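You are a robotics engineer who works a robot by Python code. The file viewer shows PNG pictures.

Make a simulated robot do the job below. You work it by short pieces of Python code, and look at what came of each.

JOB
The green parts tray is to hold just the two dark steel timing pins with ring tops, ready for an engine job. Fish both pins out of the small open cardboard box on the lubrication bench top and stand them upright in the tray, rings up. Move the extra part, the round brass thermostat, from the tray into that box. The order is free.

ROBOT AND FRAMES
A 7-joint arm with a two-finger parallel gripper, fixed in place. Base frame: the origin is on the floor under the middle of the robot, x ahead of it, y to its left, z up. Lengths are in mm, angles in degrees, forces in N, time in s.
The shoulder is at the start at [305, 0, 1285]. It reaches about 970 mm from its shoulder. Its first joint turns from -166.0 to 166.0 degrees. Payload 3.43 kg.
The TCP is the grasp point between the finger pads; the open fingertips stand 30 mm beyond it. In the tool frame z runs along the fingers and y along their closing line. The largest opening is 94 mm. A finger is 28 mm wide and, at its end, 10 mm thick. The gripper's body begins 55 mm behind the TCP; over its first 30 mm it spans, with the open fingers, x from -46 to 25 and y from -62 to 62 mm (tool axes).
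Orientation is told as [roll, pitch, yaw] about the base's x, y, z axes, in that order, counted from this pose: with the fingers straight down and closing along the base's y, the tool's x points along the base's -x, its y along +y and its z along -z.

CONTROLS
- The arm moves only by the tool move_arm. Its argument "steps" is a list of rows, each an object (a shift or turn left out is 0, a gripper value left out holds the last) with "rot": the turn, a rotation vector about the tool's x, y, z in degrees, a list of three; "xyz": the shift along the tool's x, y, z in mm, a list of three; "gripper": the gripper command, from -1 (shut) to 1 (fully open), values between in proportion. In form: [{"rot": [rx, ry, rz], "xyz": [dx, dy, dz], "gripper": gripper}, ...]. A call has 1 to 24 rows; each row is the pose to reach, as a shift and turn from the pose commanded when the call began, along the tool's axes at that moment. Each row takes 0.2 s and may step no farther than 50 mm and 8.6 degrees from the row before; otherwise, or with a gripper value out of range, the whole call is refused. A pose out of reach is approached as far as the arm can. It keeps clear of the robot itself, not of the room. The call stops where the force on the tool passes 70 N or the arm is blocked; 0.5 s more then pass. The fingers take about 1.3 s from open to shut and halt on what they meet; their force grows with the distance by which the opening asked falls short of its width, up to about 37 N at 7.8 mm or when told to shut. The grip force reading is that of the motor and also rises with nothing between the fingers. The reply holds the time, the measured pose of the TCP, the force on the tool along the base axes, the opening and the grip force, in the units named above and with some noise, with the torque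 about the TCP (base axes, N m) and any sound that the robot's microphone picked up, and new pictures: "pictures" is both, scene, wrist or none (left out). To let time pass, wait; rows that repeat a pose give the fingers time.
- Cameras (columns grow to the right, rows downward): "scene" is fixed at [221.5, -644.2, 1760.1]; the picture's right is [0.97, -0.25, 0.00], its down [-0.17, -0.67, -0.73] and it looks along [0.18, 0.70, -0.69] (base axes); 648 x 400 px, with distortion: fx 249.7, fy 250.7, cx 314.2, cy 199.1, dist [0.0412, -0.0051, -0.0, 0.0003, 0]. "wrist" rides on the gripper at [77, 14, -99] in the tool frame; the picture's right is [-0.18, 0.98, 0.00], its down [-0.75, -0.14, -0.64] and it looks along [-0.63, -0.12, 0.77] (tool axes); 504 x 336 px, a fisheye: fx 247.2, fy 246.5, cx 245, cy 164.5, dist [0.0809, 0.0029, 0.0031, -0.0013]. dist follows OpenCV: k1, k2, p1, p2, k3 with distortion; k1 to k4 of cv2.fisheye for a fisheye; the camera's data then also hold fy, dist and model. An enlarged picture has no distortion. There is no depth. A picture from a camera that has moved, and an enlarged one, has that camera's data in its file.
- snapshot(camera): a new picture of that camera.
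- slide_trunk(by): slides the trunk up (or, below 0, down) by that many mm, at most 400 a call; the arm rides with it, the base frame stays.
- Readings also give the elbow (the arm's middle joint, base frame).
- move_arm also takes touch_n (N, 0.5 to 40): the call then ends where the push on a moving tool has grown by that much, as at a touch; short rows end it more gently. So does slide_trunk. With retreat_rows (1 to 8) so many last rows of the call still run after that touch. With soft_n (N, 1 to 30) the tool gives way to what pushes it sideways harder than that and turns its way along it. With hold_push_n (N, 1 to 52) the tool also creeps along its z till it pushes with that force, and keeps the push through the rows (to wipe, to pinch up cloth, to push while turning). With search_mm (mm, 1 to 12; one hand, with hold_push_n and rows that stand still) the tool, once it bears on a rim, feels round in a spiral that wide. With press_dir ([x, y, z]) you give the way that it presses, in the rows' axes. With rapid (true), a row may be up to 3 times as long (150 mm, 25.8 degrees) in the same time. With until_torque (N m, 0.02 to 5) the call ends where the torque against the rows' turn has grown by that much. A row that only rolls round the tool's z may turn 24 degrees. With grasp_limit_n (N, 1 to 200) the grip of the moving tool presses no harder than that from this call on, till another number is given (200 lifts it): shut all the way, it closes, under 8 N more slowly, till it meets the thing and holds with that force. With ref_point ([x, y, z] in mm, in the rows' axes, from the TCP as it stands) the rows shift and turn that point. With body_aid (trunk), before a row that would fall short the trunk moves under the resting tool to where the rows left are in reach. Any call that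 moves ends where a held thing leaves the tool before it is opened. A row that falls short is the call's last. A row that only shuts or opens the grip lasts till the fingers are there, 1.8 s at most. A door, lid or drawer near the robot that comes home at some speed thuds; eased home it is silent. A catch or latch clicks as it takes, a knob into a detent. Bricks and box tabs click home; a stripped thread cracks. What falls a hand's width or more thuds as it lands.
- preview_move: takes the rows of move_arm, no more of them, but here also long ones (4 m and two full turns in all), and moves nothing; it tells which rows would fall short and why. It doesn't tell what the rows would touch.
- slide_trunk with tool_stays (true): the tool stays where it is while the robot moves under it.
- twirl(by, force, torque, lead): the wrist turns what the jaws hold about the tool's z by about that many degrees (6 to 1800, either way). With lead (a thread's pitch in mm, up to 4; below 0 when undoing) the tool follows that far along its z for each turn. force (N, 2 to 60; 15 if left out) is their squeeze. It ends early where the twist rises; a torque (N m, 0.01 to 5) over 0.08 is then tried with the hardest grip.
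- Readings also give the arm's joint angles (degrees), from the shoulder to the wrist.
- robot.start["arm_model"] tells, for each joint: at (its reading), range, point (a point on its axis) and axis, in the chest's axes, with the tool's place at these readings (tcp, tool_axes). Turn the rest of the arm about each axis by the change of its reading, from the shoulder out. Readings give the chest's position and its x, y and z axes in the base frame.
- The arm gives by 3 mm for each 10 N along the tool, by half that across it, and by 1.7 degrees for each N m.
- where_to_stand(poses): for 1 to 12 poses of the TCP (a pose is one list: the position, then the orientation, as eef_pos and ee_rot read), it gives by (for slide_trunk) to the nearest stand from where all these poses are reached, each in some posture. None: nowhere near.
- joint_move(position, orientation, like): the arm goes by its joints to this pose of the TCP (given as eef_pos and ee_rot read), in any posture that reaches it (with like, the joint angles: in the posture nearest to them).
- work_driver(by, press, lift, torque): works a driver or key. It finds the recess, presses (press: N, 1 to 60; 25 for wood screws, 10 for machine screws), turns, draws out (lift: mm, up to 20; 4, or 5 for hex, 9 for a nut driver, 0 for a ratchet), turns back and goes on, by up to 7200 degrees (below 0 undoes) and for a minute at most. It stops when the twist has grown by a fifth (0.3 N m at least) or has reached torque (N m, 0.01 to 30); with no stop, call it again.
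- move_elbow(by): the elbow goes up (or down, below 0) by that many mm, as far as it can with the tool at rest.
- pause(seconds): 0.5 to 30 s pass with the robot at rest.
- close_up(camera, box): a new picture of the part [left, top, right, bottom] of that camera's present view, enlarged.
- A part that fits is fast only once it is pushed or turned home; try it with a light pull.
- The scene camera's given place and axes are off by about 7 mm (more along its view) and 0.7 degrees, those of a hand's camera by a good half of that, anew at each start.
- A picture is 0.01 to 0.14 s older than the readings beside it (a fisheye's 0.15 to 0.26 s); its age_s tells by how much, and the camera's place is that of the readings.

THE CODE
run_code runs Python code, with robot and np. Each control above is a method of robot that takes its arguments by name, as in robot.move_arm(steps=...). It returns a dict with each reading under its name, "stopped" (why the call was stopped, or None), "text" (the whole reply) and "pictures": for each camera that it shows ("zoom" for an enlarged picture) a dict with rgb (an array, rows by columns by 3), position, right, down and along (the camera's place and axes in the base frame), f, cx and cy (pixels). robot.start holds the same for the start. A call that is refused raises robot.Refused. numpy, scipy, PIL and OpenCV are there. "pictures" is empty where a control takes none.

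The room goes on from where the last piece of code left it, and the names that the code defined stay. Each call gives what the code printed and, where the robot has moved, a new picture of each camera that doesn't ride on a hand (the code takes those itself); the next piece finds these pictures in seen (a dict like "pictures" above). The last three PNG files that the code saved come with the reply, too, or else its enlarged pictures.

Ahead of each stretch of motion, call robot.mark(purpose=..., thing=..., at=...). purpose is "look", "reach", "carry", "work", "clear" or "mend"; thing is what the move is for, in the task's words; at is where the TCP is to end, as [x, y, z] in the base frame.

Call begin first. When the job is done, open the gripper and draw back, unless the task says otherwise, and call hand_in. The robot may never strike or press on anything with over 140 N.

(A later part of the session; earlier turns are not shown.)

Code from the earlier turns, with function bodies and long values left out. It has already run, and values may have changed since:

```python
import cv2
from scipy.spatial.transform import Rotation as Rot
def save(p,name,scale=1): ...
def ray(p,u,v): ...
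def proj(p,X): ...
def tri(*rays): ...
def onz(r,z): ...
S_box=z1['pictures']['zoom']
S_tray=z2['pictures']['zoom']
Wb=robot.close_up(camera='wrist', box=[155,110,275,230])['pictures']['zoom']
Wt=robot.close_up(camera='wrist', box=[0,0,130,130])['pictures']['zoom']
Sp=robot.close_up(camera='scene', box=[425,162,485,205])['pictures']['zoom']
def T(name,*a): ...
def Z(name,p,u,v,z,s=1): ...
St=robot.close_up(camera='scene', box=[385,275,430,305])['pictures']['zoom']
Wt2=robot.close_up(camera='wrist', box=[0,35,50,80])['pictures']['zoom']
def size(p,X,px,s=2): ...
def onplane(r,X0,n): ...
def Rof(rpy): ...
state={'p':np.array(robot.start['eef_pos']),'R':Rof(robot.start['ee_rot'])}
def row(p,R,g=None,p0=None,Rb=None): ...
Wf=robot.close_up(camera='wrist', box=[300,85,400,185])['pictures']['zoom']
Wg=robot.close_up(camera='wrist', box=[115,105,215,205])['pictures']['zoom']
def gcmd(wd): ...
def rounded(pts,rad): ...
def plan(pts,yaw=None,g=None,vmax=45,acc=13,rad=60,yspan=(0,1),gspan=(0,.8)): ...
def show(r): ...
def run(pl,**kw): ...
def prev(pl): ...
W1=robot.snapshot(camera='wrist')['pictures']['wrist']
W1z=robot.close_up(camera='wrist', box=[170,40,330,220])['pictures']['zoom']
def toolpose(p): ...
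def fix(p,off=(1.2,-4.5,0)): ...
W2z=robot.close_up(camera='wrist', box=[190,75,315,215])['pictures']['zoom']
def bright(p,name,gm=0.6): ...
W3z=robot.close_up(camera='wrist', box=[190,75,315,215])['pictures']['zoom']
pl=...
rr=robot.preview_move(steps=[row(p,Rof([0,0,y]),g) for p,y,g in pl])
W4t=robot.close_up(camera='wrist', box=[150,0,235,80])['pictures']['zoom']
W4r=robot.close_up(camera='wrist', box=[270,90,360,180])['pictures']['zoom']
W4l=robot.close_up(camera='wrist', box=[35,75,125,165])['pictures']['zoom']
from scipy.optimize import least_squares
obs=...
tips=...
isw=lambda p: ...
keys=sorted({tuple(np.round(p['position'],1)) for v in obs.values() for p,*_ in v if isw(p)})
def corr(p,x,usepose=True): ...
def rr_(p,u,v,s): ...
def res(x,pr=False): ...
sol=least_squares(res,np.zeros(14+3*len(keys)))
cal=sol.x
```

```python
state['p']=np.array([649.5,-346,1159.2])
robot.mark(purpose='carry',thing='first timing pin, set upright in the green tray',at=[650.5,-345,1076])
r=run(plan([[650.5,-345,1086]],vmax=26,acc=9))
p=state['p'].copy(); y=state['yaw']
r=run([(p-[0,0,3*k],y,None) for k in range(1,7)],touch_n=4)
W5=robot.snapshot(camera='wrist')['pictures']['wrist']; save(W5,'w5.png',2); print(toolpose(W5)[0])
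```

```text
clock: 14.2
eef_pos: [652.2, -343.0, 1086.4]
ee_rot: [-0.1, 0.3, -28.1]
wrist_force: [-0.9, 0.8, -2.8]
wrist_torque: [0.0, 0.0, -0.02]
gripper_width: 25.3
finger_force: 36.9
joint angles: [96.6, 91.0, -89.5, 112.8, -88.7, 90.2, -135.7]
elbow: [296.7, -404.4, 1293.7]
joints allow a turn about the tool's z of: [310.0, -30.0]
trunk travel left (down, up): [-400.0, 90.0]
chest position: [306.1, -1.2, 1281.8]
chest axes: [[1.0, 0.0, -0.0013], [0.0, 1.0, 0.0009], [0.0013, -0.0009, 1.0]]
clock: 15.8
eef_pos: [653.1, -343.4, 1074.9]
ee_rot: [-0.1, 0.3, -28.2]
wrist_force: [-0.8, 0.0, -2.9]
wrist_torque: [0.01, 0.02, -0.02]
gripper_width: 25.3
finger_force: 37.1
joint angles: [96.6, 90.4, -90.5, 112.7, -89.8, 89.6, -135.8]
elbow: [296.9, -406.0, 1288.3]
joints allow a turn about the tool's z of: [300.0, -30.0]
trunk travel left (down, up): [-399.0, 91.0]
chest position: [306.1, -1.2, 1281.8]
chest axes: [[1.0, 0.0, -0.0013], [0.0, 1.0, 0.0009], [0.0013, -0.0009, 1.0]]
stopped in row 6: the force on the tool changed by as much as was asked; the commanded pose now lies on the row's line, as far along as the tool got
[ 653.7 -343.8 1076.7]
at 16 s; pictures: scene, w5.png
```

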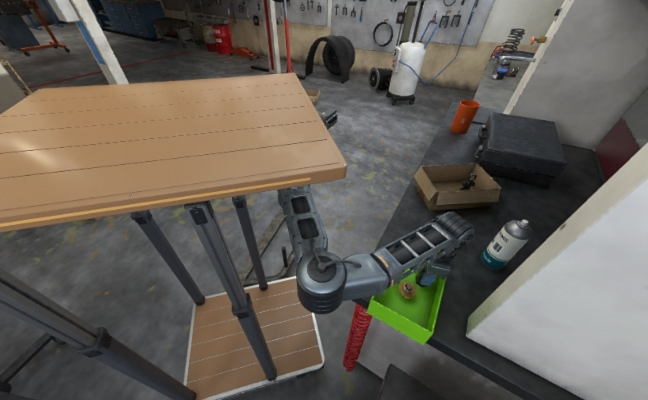

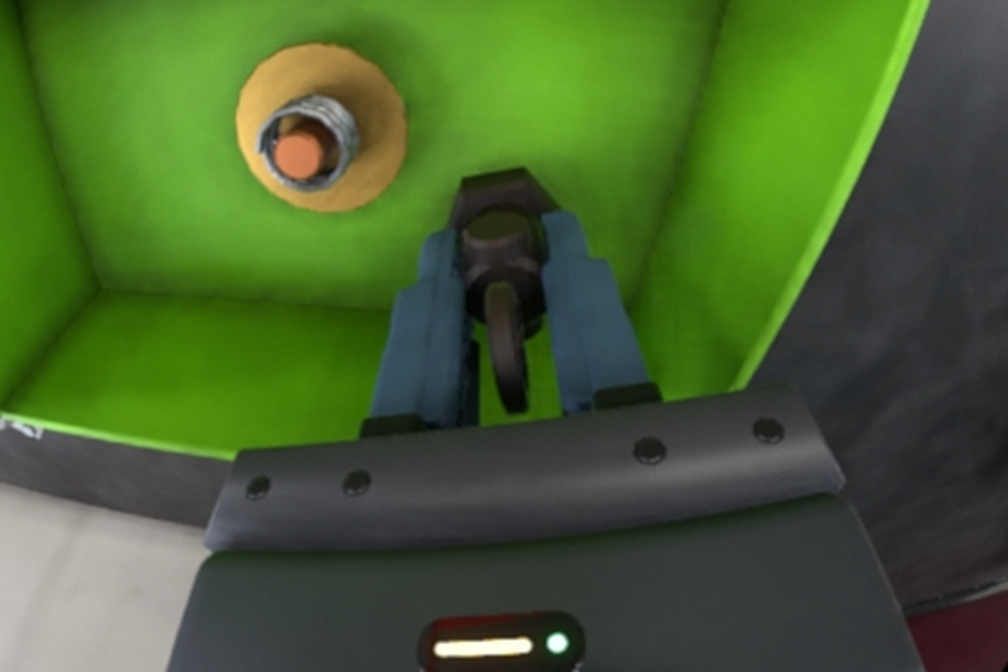

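```python
W5t=robot.close_up(camera='wrist', box=[110,12,212,114])['pictures']['zoom']; save(W5t,'w5t.png',2)
print(toolpose(W5t)[0])
def cc(p): return corr(p,cal,False)
def mask_center(p,kind):
    im=p['rgb'].astype(float); R,G,B=im[...,0],im[...,1],im[...,2]
    m=(R>G*1.02) if kind=='disc' else ((R>G*1.5)&(B>0.27*R)&(R>130))
    m=cv2.morphologyEx(m.astype(np.uint8),cv2.MORPH_OPEN,np.ones((3,3),np.uint8))
    cs,_=cv2.findContours(m,cv2.RETR_EXTERNAL,cv2.CHAIN_APPROX_NONE)
    c=max(cs,key=cv2.contourArea); return c[:,0].astype(float)
def circ(p,c,z):
    P=np.array([onz(ray(p,u,v),z)[:2] for u,v in c[::3]])
    M=np.c_[2*P,np.ones(len(P))]; s=np.linalg.lstsq(M,(P**2).sum(1),rcond=None)[0]
    return s[:2],round(2*np.sqrt(s[2]+s[0]**2+s[1]**2),2)
for z in (1032,1036,1040):
    print(z,[circ(cc(p),mask_center(p,'disc'),z) for p in (W4t,W5t,St)])
for z in (1054,1058,1062):
    print(z,[circ(cc(p),mask_center(p,'top'),z) for p in (W4t,W5t,St)])
```

```text
[ 653.7 -343.8 1076.7]
1032 [(array([ 587.7, -364.3]), np.float64(53.36)), (array([ 588.1, -365. ]), np.float64(54.51)), (array([ 589.9, -358.8]), np.float64(52.71))]
1036 [(array([ 587.6, -363.1]), np.float64(52.43)), (array([ 588. , -363.1]), np.float64(53.02)), (array([ 587.9, -360.4]), np.float64(52.42))]
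1040 [(array([ 587.5, -362. ]), np.float64(51.5)), (array([ 588. , -361.2]), np.float64(51.53)), (array([ 585.9, -362. ]), np.float64(52.13))]
1054 [(array([ 587.6, -363.6]), np.float64(12.14)), (array([ 588. , -363.8]), np.float64(12.61)), (array([ 588.7, -359.6]), np.float64(11.8))]
1058 [(array([ 587.5, -362.3]), np.float64(11.91)), (array([ 587.9, -361.6]), np.float64(12.2)), (array([ 586.6, -361.2]), np.float64(11.73))]
1062 [(array([ 587.4, -361.1]), np.float64(11.68)), (array([ 587.9, -359.4]), np.float64(11.79)), (array([ 584.6, -362.9]), np.float64(11.66))]
at 16 s; pictures: w5t.png
```

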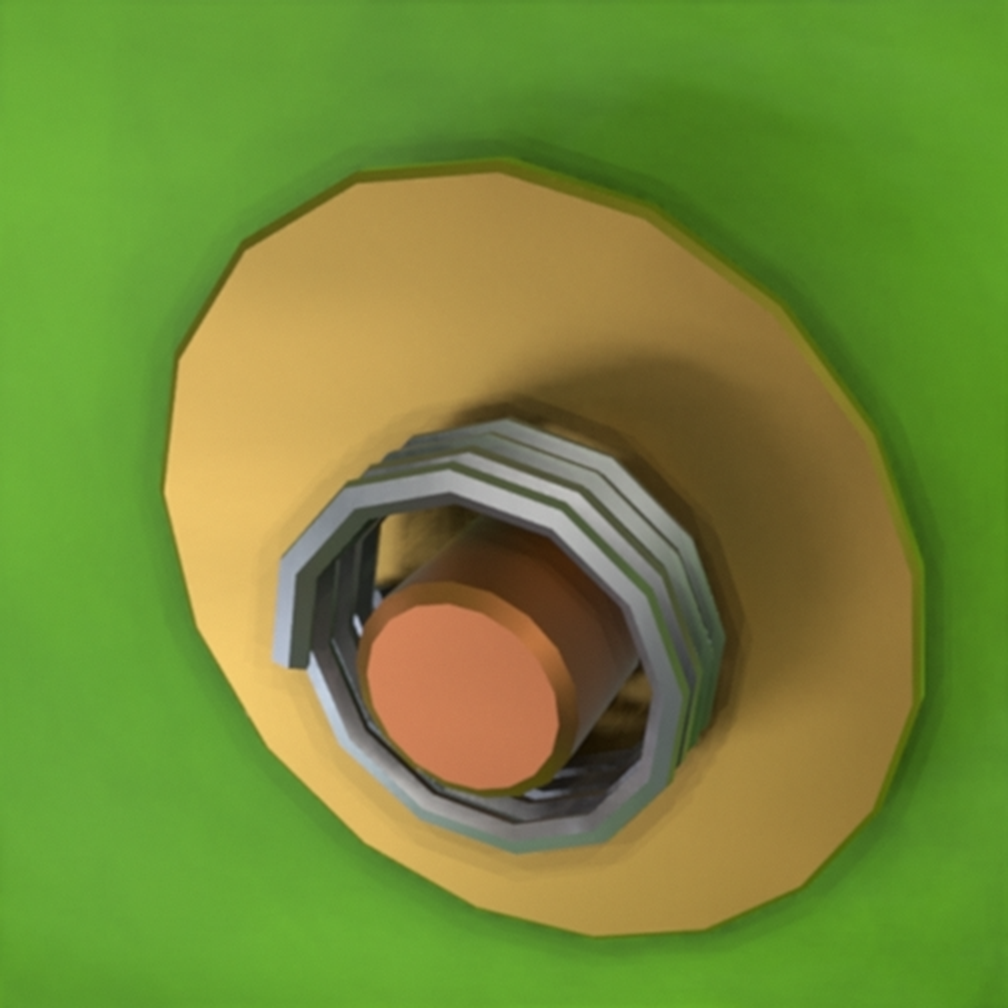

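```python
state['p']=np.array([653.2,-343.5,1075.8]); state['yaw']=-28; state['R']=Rof([0,0,-28])
robot.mark(purpose='clear',thing='first timing pin, standing in the green tray',at=[625,-351,1160])
p=state['p']-[0,0,1.5]
pl=[(p,-28,-1),(p,-28,gcmd(45))]
sv=state['p'].copy(); state['p']=p
pl+=plan([[653.2,-343.5,1160],[625,-351.5,1160]],rad=[(24,24)],vmax=30,acc=10)
state['p']=sv
for x in pl: print(x)
r=run(pl)
W6=robot.snapshot(camera='wrist')['pictures']['wrist']; save(W6,'w6.png',2); print(toolpose(W6)[0])
```

```text
(array([ 653.2, -343.5, 1074.3]), -28, -1)
(array([ 653.2, -343.5, 1074.3]), -28, -0.04255319148936165)
(array([ 653.2, -343.5, 1083.1]), np.float64(-28.0), None)
(array([ 653.2, -343.5, 1100.8]), np.float64(-28.0), None)
(array([ 653.2, -343.5, 1127.3]), np.float64(-28.0), None)
(array([ 648.5, -344.8, 1152.7]), np.float64(-28.0), None)
(array([ 633.5, -349.1, 1159.9]), np.float64(-28.0), None)
(array([ 625. , -351.5, 1160. ]), np.float64(-28.0), None)
clock: 18.3
eef_pos: [623.6, -353.5, 1159.3]
ee_rot: [0.2, -0.1, -28.3]
wrist_force: [-0.1, -0.5, -0.3]
wrist_torque: [-0.02, -0.02, -0.02]
gripper_width: 44.8
finger_force: 0.0
joint angles: [101.0, 96.3, -82.4, 114.0, -81.2, 94.2, -138.1]
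elbow: [266.6, -402.3, 1334.0]
joints allow a turn about the tool's z of: [180.0, -30.0]
trunk travel left (down, up): [-399.0, 91.0]
chest position: [306.0, -1.1, 1281.9]
chest axes: [[1.0, 0.0001, -0.0012], [-0.0001, 1.0, 0.0008], [0.0012, -0.0008, 1.0]]
[ 623.7 -353.5 1160.3]
at 18 s; pictures: scene, w6.png
```

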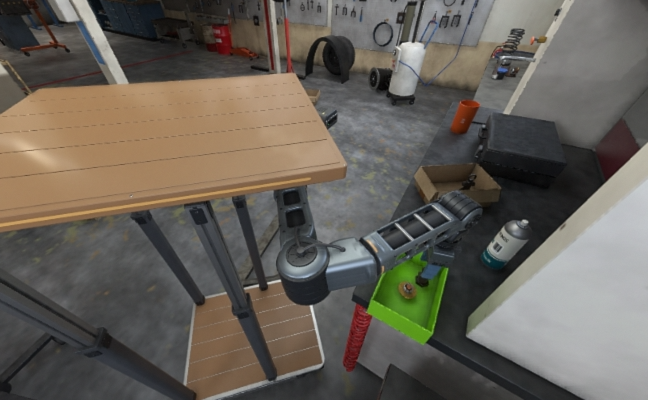

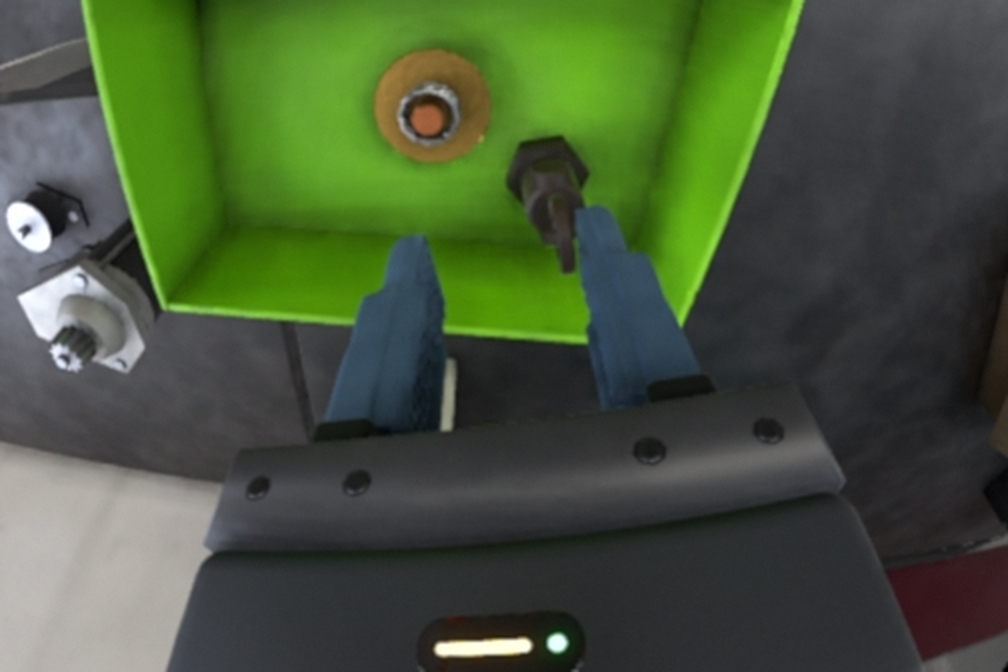

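```python
robot.mark(purpose='reach',thing='brass thermostat in the green tray',at=[587.5,-362,1073])
pl=plan([[587.5,-362,1160],[587.5,-362,1073]],rad=[(34,30)],vmax=26,acc=9)
pl.append((pl[-1][0],pl[-1][1],-1))
for x in pl: print(x)
r=run(pl)
W7z=robot.close_up(camera='wrist', box=[180,60,325,215])['pictures']['zoom']; bright(W7z,'w7z.png',.8); print(toolpose(W7z)[0])
```

```text
(array([ 617.5, -353.6, 1159.9]), np.float64(-28.0), None)
(array([ 602.9, -357.7, 1157. ]), np.float64(-28.0), None)
(array([ 588.9, -361.6, 1141. ]), np.float64(-28.0), None)
(array([ 587.5, -362. , 1118.7]), np.float64(-28.0), None)
(array([ 587.5, -362. , 1096.3]), np.float64(-28.0), None)
(array([ 587.5, -362. , 1080.8]), np.float64(-28.0), None)
(array([ 587.5, -362. , 1073. ]), np.float64(-28.0), None)
(array([ 587.5, -362. , 1073. ]), np.float64(-28.0), -1)
clock: 21.1
eef_pos: [584.2, -362.7, 1074.2]
ee_rot: [0.1, 0.2, -28.1]
wrist_force: [0.2, 0.4, -0.9]
wrist_torque: [-0.03, 0.02, -0.02]
gripper_width: 0.0
finger_force: 29.0
joint angles: [106.8, 89.9, -90.4, 118.6, -90.1, 89.7, -140.1]
elbow: [228.2, -397.5, 1281.3]
joints allow a turn about the tool's z of: [310.0, -30.0]
trunk travel left (down, up): [-399.0, 91.0]
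chest position: [305.9, -1.1, 1281.9]
chest axes: [[1.0, 0.0, -0.0011], [0.0, 1.0, 0.0008], [0.0011, -0.0008, 1.0]]
[ 585.6 -362.6 1074.4]
at 21 s; pictures: scene, w7z.png
```

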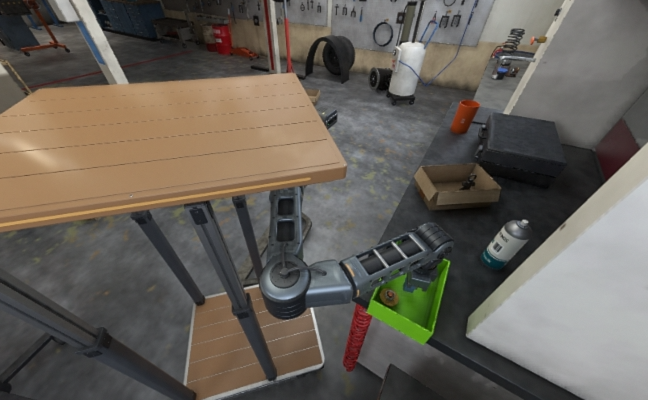

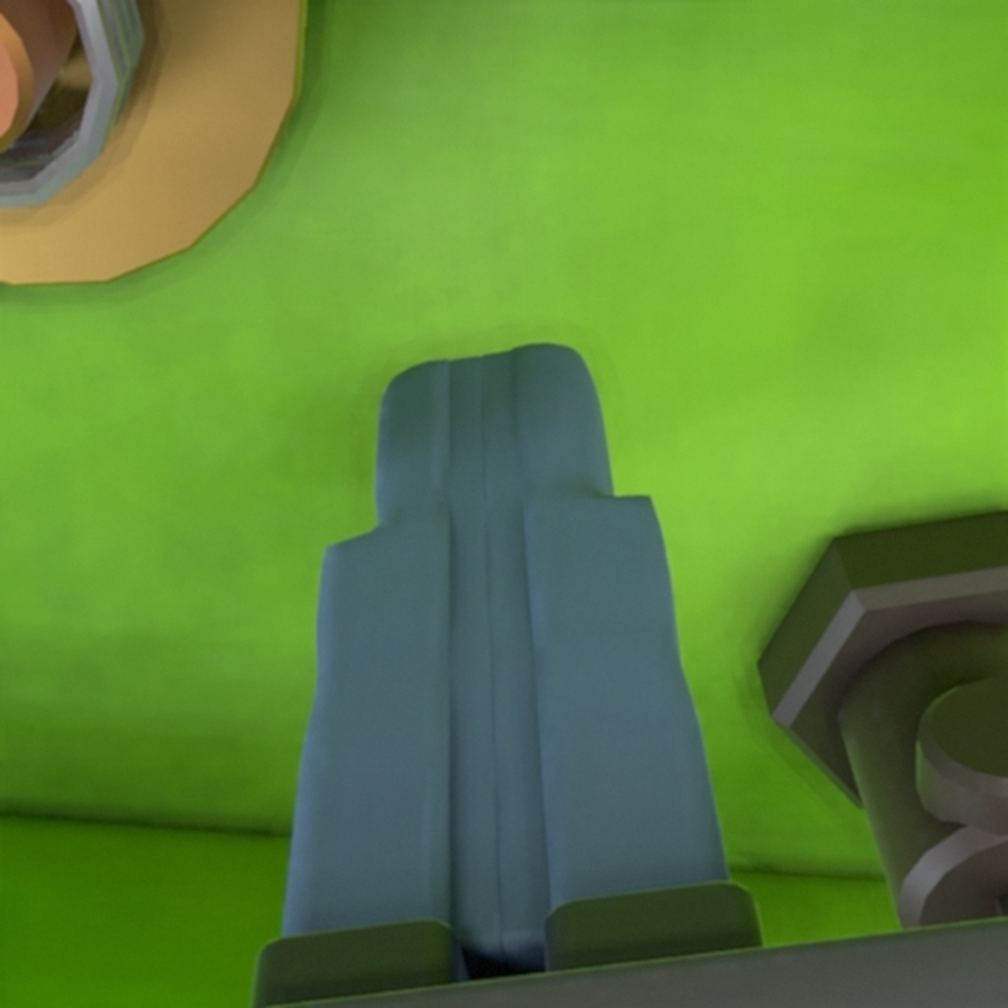

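```python
W7=robot.snapshot(camera='wrist')['pictures']['wrist']; save(W7,'w7.png',2)
W7t=robot.close_up(camera='wrist', box=[100,0,240,125])['pictures']['zoom']; save(W7t,'w7t.png',2)
S7=robot.close_up(camera='scene', box=[355,245,460,345])['pictures']['zoom']; save(S7,'s7.png',2)
for z in (1036,1039,1042):
    print(z,[circ(cc(p),mask_center(p,'disc'),z) for p in (W7t,S7)])
for z in (1056,1059,1062):
    print(z,[circ(cc(p),mask_center(p,'top'),z) for p in (W7t,)])
```

```text
1036 [(array([ 523.6, -370.5]), np.float64(52.47)), (array([ 413.9, -425. ]), np.float64(94.9))]
1039 [(array([ 523.5, -369.3]), np.float64(51.34)), (array([ 413.1, -426. ]), np.float64(94.51))]
1042 [(array([ 523.4, -368.1]), np.float64(50.21)), (array([ 412.3, -426.9]), np.float64(94.12))]
1056 [(array([ 523.6, -370. ]), np.float64(12.01))]
1059 [(array([ 523.5, -368.6]), np.float64(11.71))]
1062 [(array([ 523.4, -367.3]), np.float64(11.41))]
at 21 s; pictures: w7.png, w7t.png, s7.png
```

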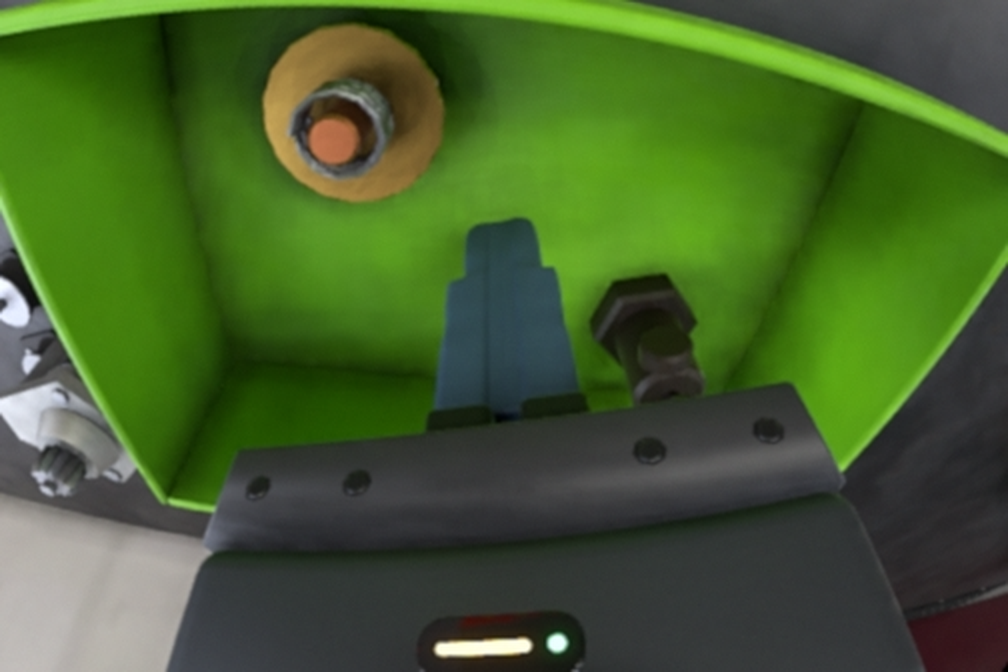

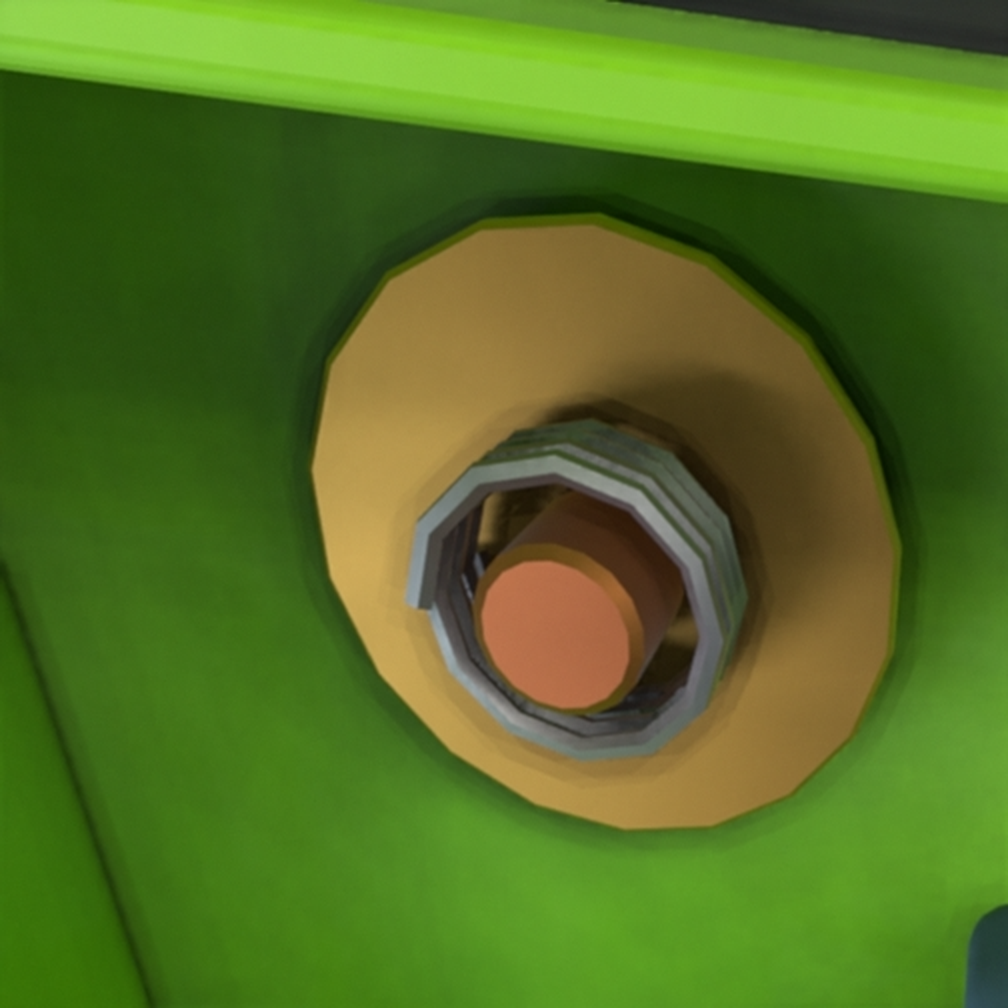

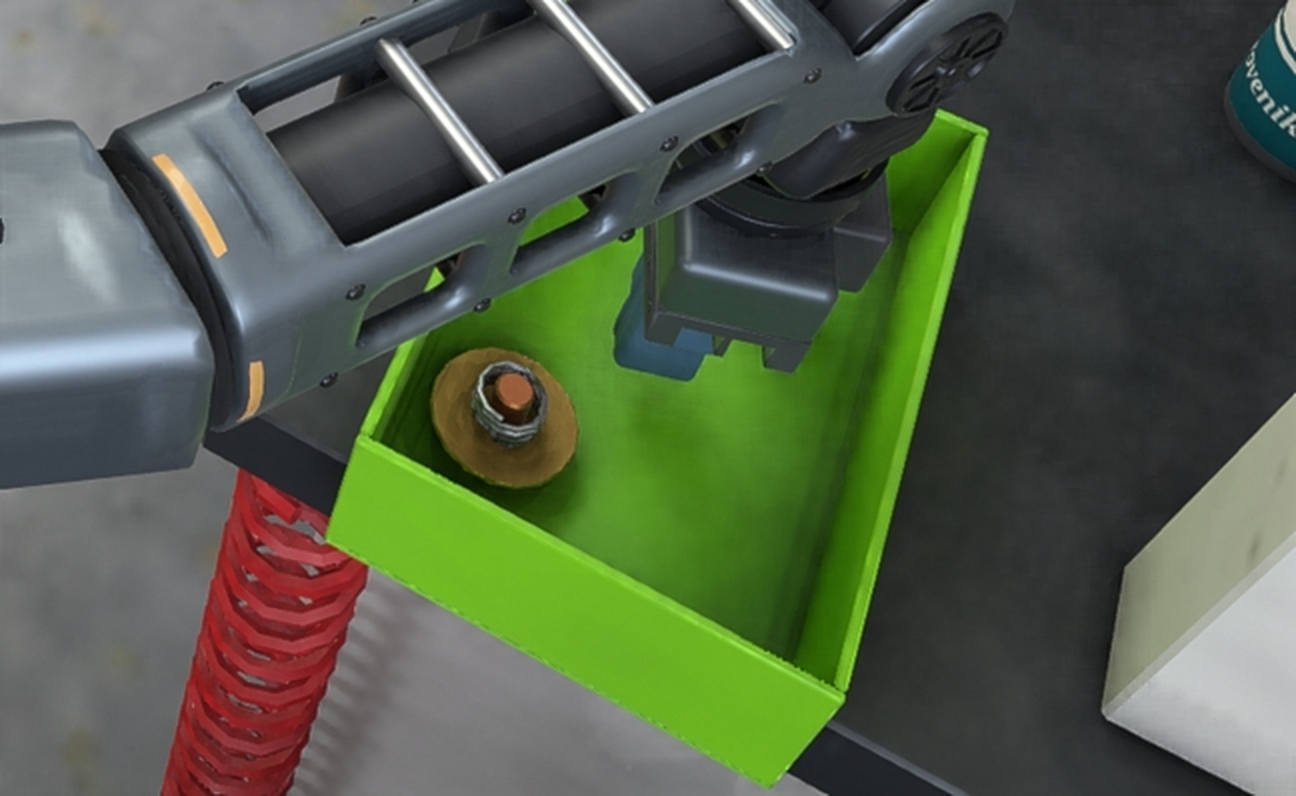

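```python
for p,e,t in ((W5t,(291,667),(461,696)),(W7t,(420,608),(554,634)),(W4t,(340,578),(487,603))):
    E=onz(rr_(cc(p),*e,2),1056.3);Tt=onz(rr_(cc(p),*t,2),1059); d=E-Tt
    print(Tt,d,np.degrees(np.arctan2(d[1],d[0])))
for n,u,v in (('NL',360,436),('NR',845,700),('FR',988,131)): print(n,onz(rr_(cc(S7),u,v,2),1099))
for n,u,v in (('FL',280,34),('FR',449,104),('NR',389,341),('NL',188,232)): print('start',n,onz(rr_(cc(S_tray),u,v,1),1099))
print(robot.preview_move(steps=[row([523.5,-369,1115],Rof([0,0,-43])),row([523.5,-369,1058],Rof([0,0,-43])),row([523.5,-369,1210],Rof([0,0,-43]))])['text'])
```

```text
[ 587.9 -361.6 1059. ] [-7.9 -8.5 -2.7] -133.11305728794795
[ 523.3 -369.  1059. ] [-8.  -8.1 -2.7] -134.77465881874883
[ 587.4 -362.2 1059. ] [-8.4 -8.6 -2.7] -134.51395157637668
NL [ 448.  -387.6 1099. ]
NR [ 559.9 -500.  1099. ]
FR [ 726.7 -332.9 1099. ]
start FL [ 613.9 -223.8 1099. ]
start FR [ 726.5 -332.3 1099. ]
start NR [ 559.3 -499.6 1099. ]
start NL [ 447.7 -388.  1099. ]
every row is in reach
at 21 s; pictures: scene
```

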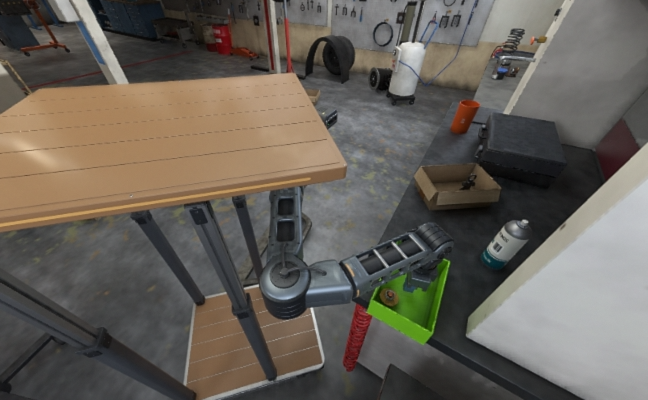

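```python
state['p']=np.array([585.2,-362.6,1074.0])
robot.mark(purpose='mend',thing='brass thermostat, reach for it at its new place in the tray',at=[523.5,-369,1073])
pl=plan([[578,-363.5,1120],[523.5,-369,1120],[523.5,-369,1073]],yaw=-41,g=gcmd(48),rad=[(30,27),(27,26)],vmax=22,acc=8,yspan=(0.05,.75),gspan=(0,.5))
for x in pl: print(x)
r=run(pl)
W8z=robot.close_up(camera='wrist', box=[170,55,335,215])['pictures']['zoom']; bright(W8z,'w8z.png',.8); print(toolpose(W8z)[0])
tp,Rt=toolpose(W8z)
c,dd=circ(cc(W8z),mask_center(W8z,'top'),1059); print(c,dd,Rt.T@(np.r_[c,1059]-tp))
```

```text
(array([ 584. , -362.7, 1081.5]), np.float64(-28.00614452404788), np.float64(-0.960920008141665))
(array([ 581.3, -363.1, 1096.5]), np.float64(-29.119718970138724), np.float64(-0.7081472948452001))
(array([ 570.7, -364.2, 1114.1]), np.float64(-32.797272542234886), np.float64(-0.23024888376907116))
(array([ 551.1, -366.2, 1120. ]), np.float64(-37.20991253644315), np.float64(0.02127659574468077))
(array([ 531.4, -368.2, 1114.5]), np.float64(-40.432412609136584), np.float64(0.02127659574468077))
(array([ 523.5, -369. , 1095.9]), np.float64(-41.0), np.float64(0.02127659574468077))
(array([ 523.5, -369. , 1080.6]), np.float64(-41.0), np.float64(0.02127659574468077))
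(array([ 523.5, -369. , 1073. ]), np.float64(-41.0), np.float64(0.02127659574468077))
clock: 23.0
eef_pos: [522.7, -367.8, 1070.8]
ee_rot: [0.2, 0.2, -41.2]
wrist_force: [-0.4, 0.4, -0.5]
wrist_torque: [-0.02, -0.01, 0.0]
gripper_width: 48.0
finger_force: 0.0
joint angles: [116.1, 89.2, -90.4, 124.2, -90.7, 90.0, -130.8]
elbow: [161.9, -379.0, 1279.2]
joints allow a turn about the tool's z of: [300.0, -40.0]
trunk travel left (down, up): [-399.0, 91.0]
chest position: [305.8, -1.2, 1282.3]
chest axes: [[1.0, 0.0, -0.0011], [0.0, 1.0, 0.0008], [0.0011, -0.0008, 1.0]]
[ 523.1 -368.  1072.1]
[ 517.7 -362.1] 2.73 [ 7.9  0.8 13.1]
at 23 s; pictures: scene, w8z.png
```

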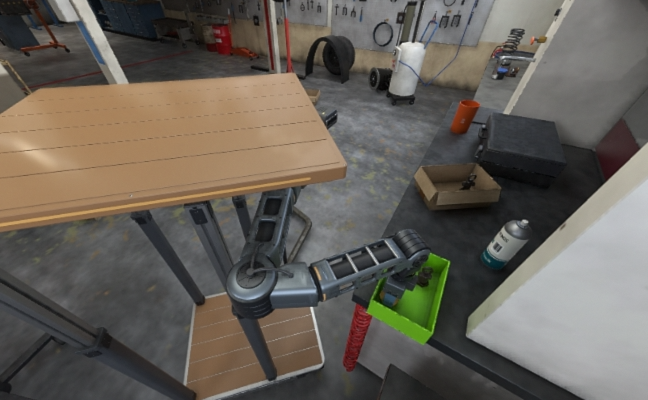

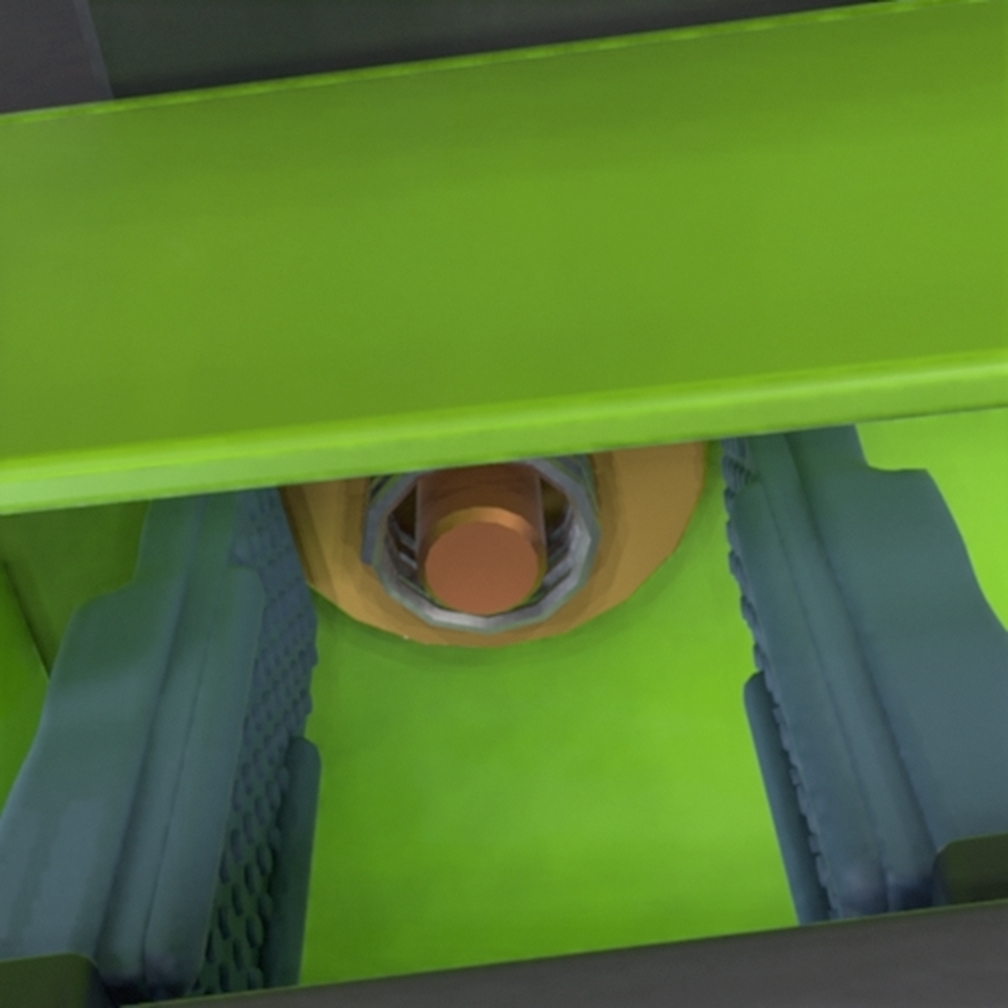

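```python
X=onz(rr_(cc(W8z),482,567,2),1059); off=Rt.T@(X-tp); print(X,off)
robot.mark(purpose='reach',thing='brass thermostat, grip its spring',at=[523,-368.5,1072])
p=state['p']+Rt@np.array([0,np.clip(off[1],-3,3),0]); 
r=run([(p,state['yaw'],-1)],grasp_limit_n=18)
W9z=robot.close_up(camera='wrist', box=[170,55,335,215])['pictures']['zoom']; bright(W9z,'w9z.png',.8); print(toolpose(W9z)[0])
```

```text
[ 519.6 -367.7 1059. ] [ 2.8 -2.1 13.1]
clock: 24.4
eef_pos: [521.8, -370.7, 1072.1]
ee_rot: [0.1, -0.1, -41.1]
wrist_force: [-0.3, -0.4, -0.2]
wrist_torque: [-0.01, -0.01, 0.02]
gripper_width: 22.7
finger_force: 0.0
joint angles: [116.4, 89.3, -90.4, 124.1, -90.9, 89.9, -131.1]
elbow: [159.1, -379.6, 1280.5]
joints allow a turn about the tool's z of: [300.0, -40.0]
trunk travel left (down, up): [-399.0, 91.0]
chest position: [305.7, -1.1, 1282.3]
chest axes: [[1.0, 0.0, -0.001], [0.0, 1.0, 0.0008], [0.001, -0.0008, 1.0]]
[ 522.6 -370.1 1074. ]
at 24 s; pictures: scene, w9z.png
```

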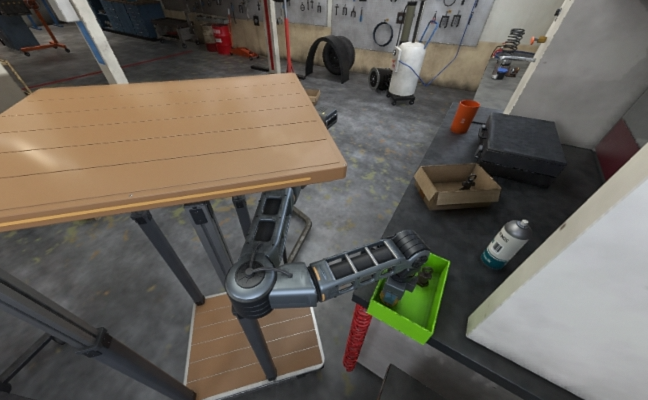

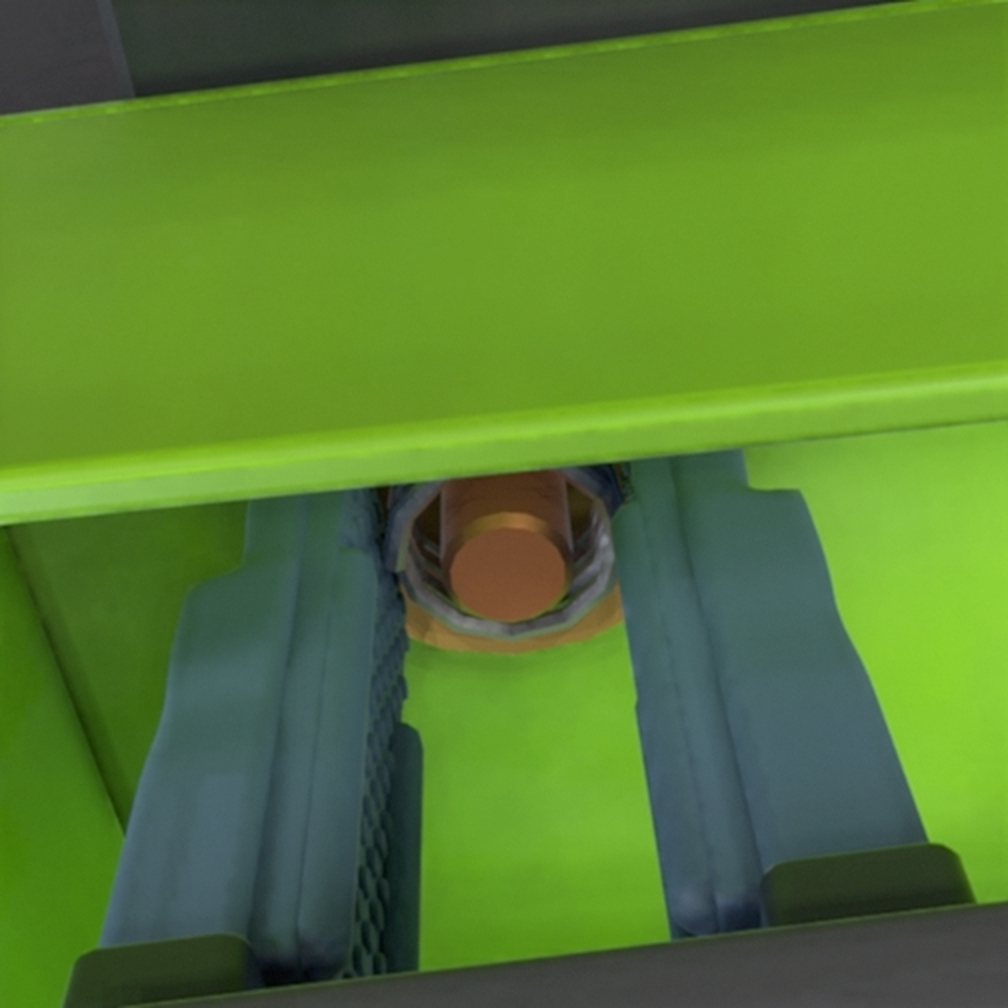

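```python
r=robot.pause(seconds=0.5); show(r)
W9z=robot.close_up(camera='wrist', box=[170,55,335,215])['pictures']['zoom']; bright(W9z,'w9z.png',.8); print(toolpose(W9z)[0])
```

```text
clock: 25.2
eef_pos: [521.4, -369.7, 1072.8]
ee_rot: [-0.1, 0.1, -41.2]
wrist_force: [0.0, -0.7, 0.1]
mean force: [-0.08, -0.08, 0.21]
wrist_torque: [0.02, 0.06, -0.01]
gripper_width: 12.9
finger_force: 16.9
joint angles: [116.2, 89.4, -90.5, 124.0, -90.7, 90.0, -131.0]
elbow: [163.0, -378.0, 1278.5]
trunk travel left (down, up): [-399.0, 91.0]
chest position: [305.8, -1.1, 1282.3]
chest axes: [[1.0, 0.0, -0.0011], [0.0, 1.0, 0.0008], [0.0011, -0.0008, 1.0]]
[ 521.7 -368.8 1073.3]
at 25 s; pictures: scene, w9z.png
```

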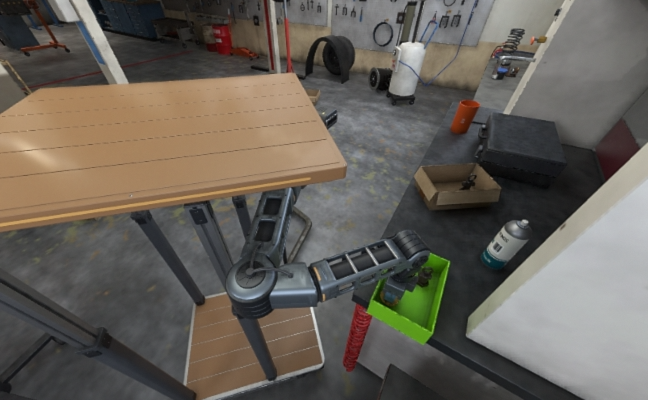

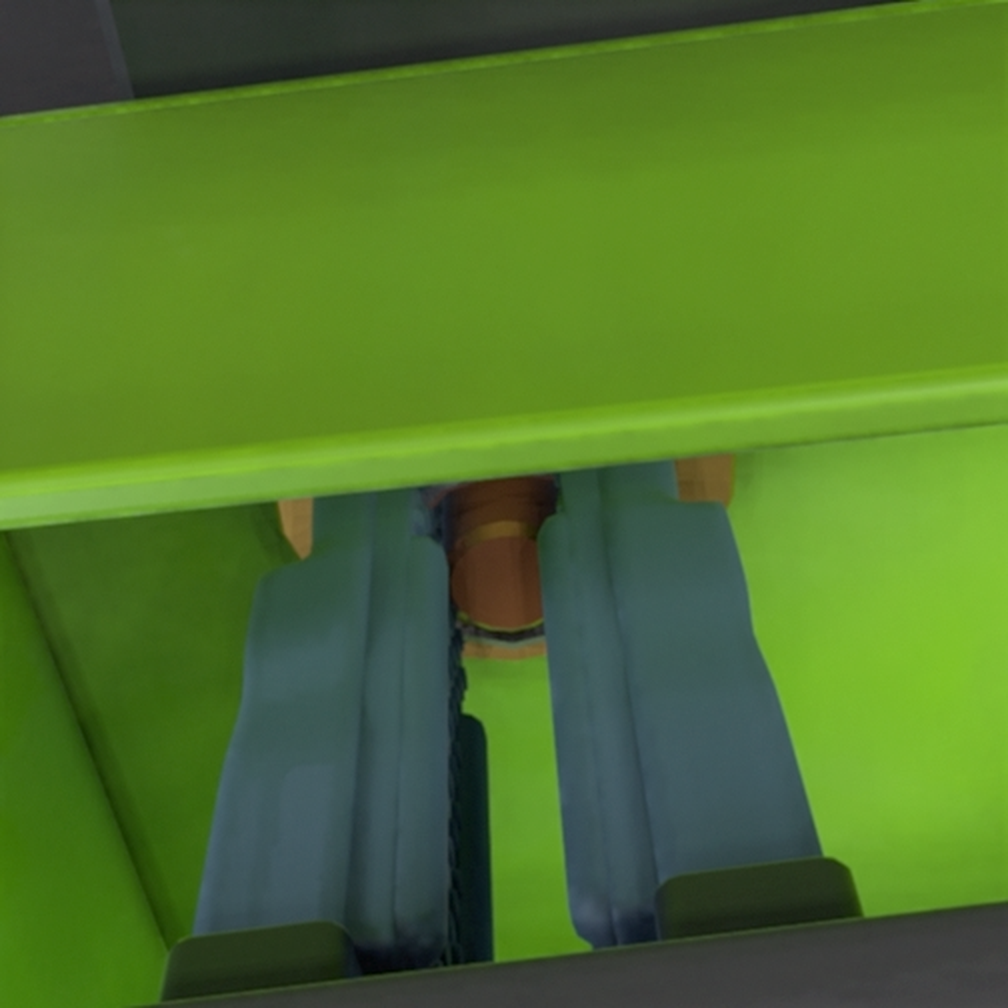

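```python
state['p']=np.array([522.0,-369.8,1073.0])
pl=plan([[530,-376,1222],[936,9,1222],[936,9,1165]],yaw=-14,rad=[(65,110),(90,45)],yspan=(.15,.9),vmax=46,acc=12)
for x in pl: print(x[0],round(x[1],1))
rr=robot.preview_move(steps=[row(p,Rof([0,0,y]),g) for p,y,g in pl]); print(len(pl),rr['text'])
if 'every row' in rr['text']:
    robot.mark(purpose='carry',thing='brass thermostat to the cardboard box',at=[936,9,1074])
    r=run(pl)
    W10=robot.snapshot(camera='wrist')['pictures']['wrist']; bright(W10,'w10.png',.75); print(toolpose(W10)[0])
    S10=robot.close_up(camera='scene', box=[355,160,520,345])['pictures']['zoom']; save(S10,'s10.png',2)
```

```text
[ 522.6 -370.3 1084.5] -41.0
[ 523.9 -371.2 1107.5] -41.0
[ 525.7 -372.7 1141.9] -41.0
[ 532.7 -370.  1184.9] -41.0
[ 558.5 -348.  1211.8] -40.3
[ 590.2 -318.8 1220.9] -38.8
[ 622.2 -288.5 1222. ] -36.5
[ 654.3 -258.2 1222. ] -33.7
[ 686.3 -227.8 1222. ] -30.5
[ 718.3 -197.4 1222. ] -27.2
[ 750.4 -167.  1222. ] -23.9
[ 782.4 -136.7 1222. ] -20.8
[ 814.4 -106.3 1222. ] -18.0
[ 846.5  -75.9 1222. ] -15.9
[ 878.5  -45.5 1221.8] -14.5
[ 910.1  -15.5 1215.8] -14.0
[ 931.2    4.4 1198.1] -14.0
[ 936.     9.  1176.5] -14.0
[ 936.    9. 1165.] -14.0
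19 every row is in reach
clock: 30.1
eef_pos: [936.7, 8.5, 1163.2]
ee_rot: [0.0, 0.1, -14.2]
wrist_force: [-0.3, 0.6, -1.4]
wrist_torque: [0.0, 0.04, -0.01]
gripper_width: 12.9
finger_force: 16.6
joint angles: [36.7, 100.1, -90.2, 79.3, -80.1, 91.6, -123.1]
elbow: [645.2, -207.1, 1355.6]
joints allow a turn about the tool's z of: [280.0, -50.0]
trunk travel left (down, up): [-399.0, 91.0]
chest position: [306.6, 0.1, 1283.2]
chest axes: [[1.0, 0.0, -0.0017], [0.0, 1.0, 0.0001], [0.0017, -0.0001, 1.0]]
[ 938.5    7.6 1165.5]
at 30 s; pictures: scene, w10.png, s10.png
```

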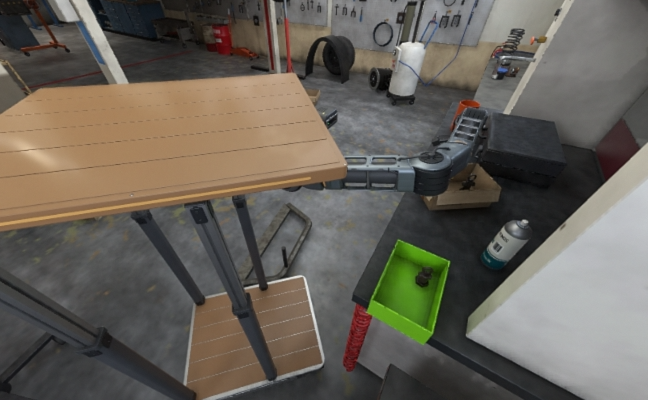

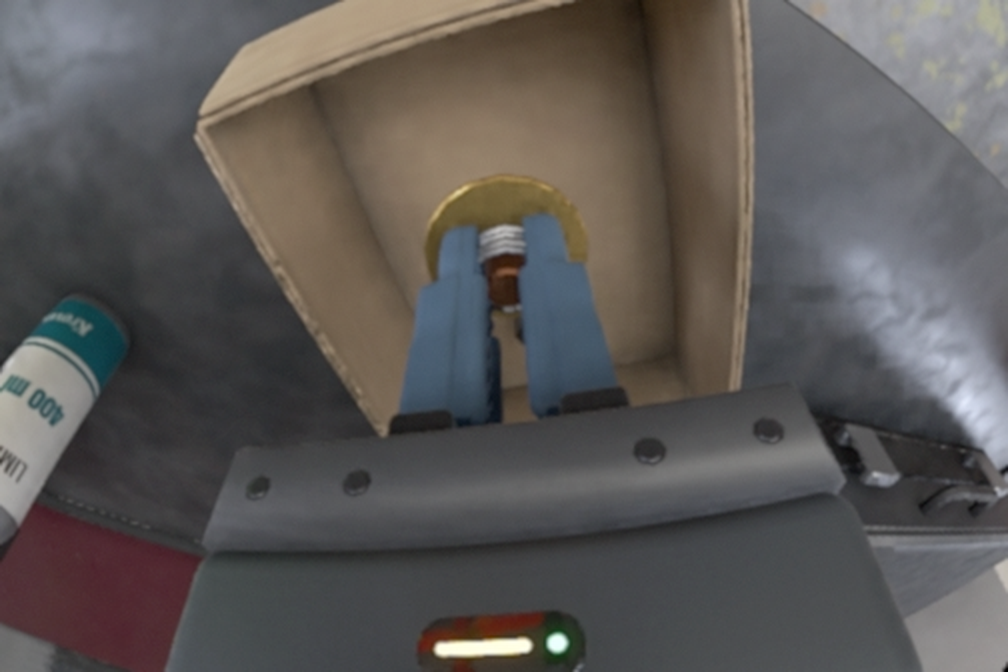

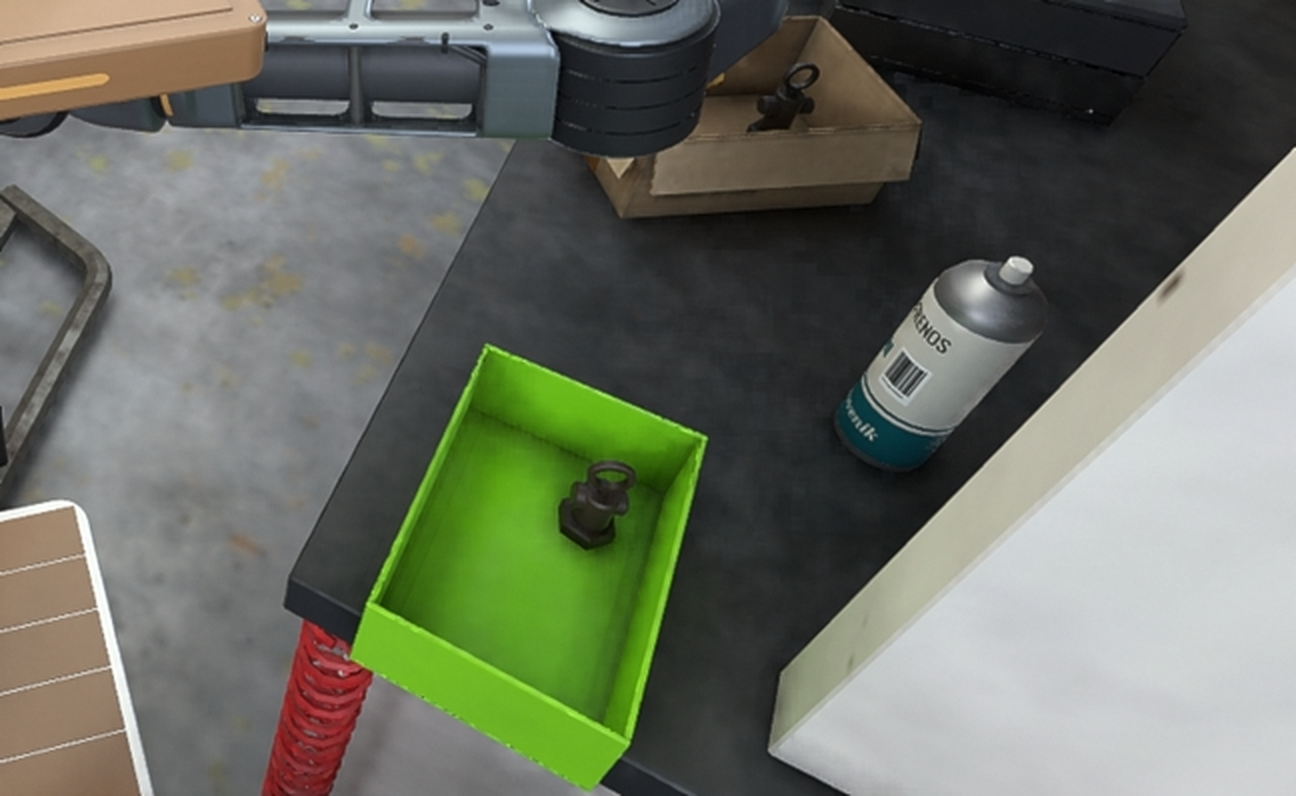

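```python
state['p']=np.array([937.3,8.2,1164.5])
robot.mark(purpose='carry',thing='brass thermostat, set down in the cardboard box',at=[937,8,1075])
r=run(plan([[937.3,8.2,1084]],vmax=26,acc=9))
p=state['p'].copy(); y=state['yaw']
r=run([(p-[0,0,3*k],y,None) for k in range(1,7)],touch_n=3)
W11=robot.snapshot(camera='wrist')['pictures']['wrist']; bright(W11,'w11.png',.75); print(toolpose(W11)[0])
```

```text
clock: 31.7
eef_pos: [936.0, 9.2, 1081.2]
ee_rot: [0.0, 0.1, -14.2]
wrist_force: [-0.7, 0.3, -2.0]
wrist_torque: [0.0, 0.0, 0.0]
gripper_width: 12.9
finger_force: 16.7
joint angles: [36.9, 94.3, -94.7, 81.1, -85.1, 86.0, -122.0]
elbow: [650.5, -212.0, 1312.5]
joints allow a turn about the tool's z of: [300.0, -50.0]
trunk travel left (down, up): [-399.0, 91.0]
chest position: [306.6, 0.1, 1283.2]
chest axes: [[1.0, 0.0, -0.0018], [0.0, 1.0, 0.0001], [0.0018, -0.0001, 1.0]]
clock: 33.2
eef_pos: [937.9, 8.4, 1073.2]
ee_rot: [0.0, 0.1, -14.2]
wrist_force: [-1.0, -1.2, -0.9]
wrist_torque: [-0.02, -0.01, 0.01]
gripper_width: 12.9
finger_force: 16.5
joint angles: [36.8, 93.7, -95.2, 80.8, -85.6, 85.4, -122.2]
elbow: [649.5, -207.8, 1307.3]
joints allow a turn about the tool's z of: [300.0, -50.0]
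trunk travel left (down, up): [-399.0, 91.0]
chest position: [306.5, 0.1, 1283.2]
chest axes: [[1.0, 0.0, -0.0017], [0.0, 1.0, 0.0002], [0.0017, -0.0002, 1.0]]
stopped in row 5: the force on the tool changed by as much as was asked; the commanded pose now lies on the row's line, as far along as the tool got
[ 937.6    8.7 1074.5]
at 33 s; pictures: scene, w11.png
```

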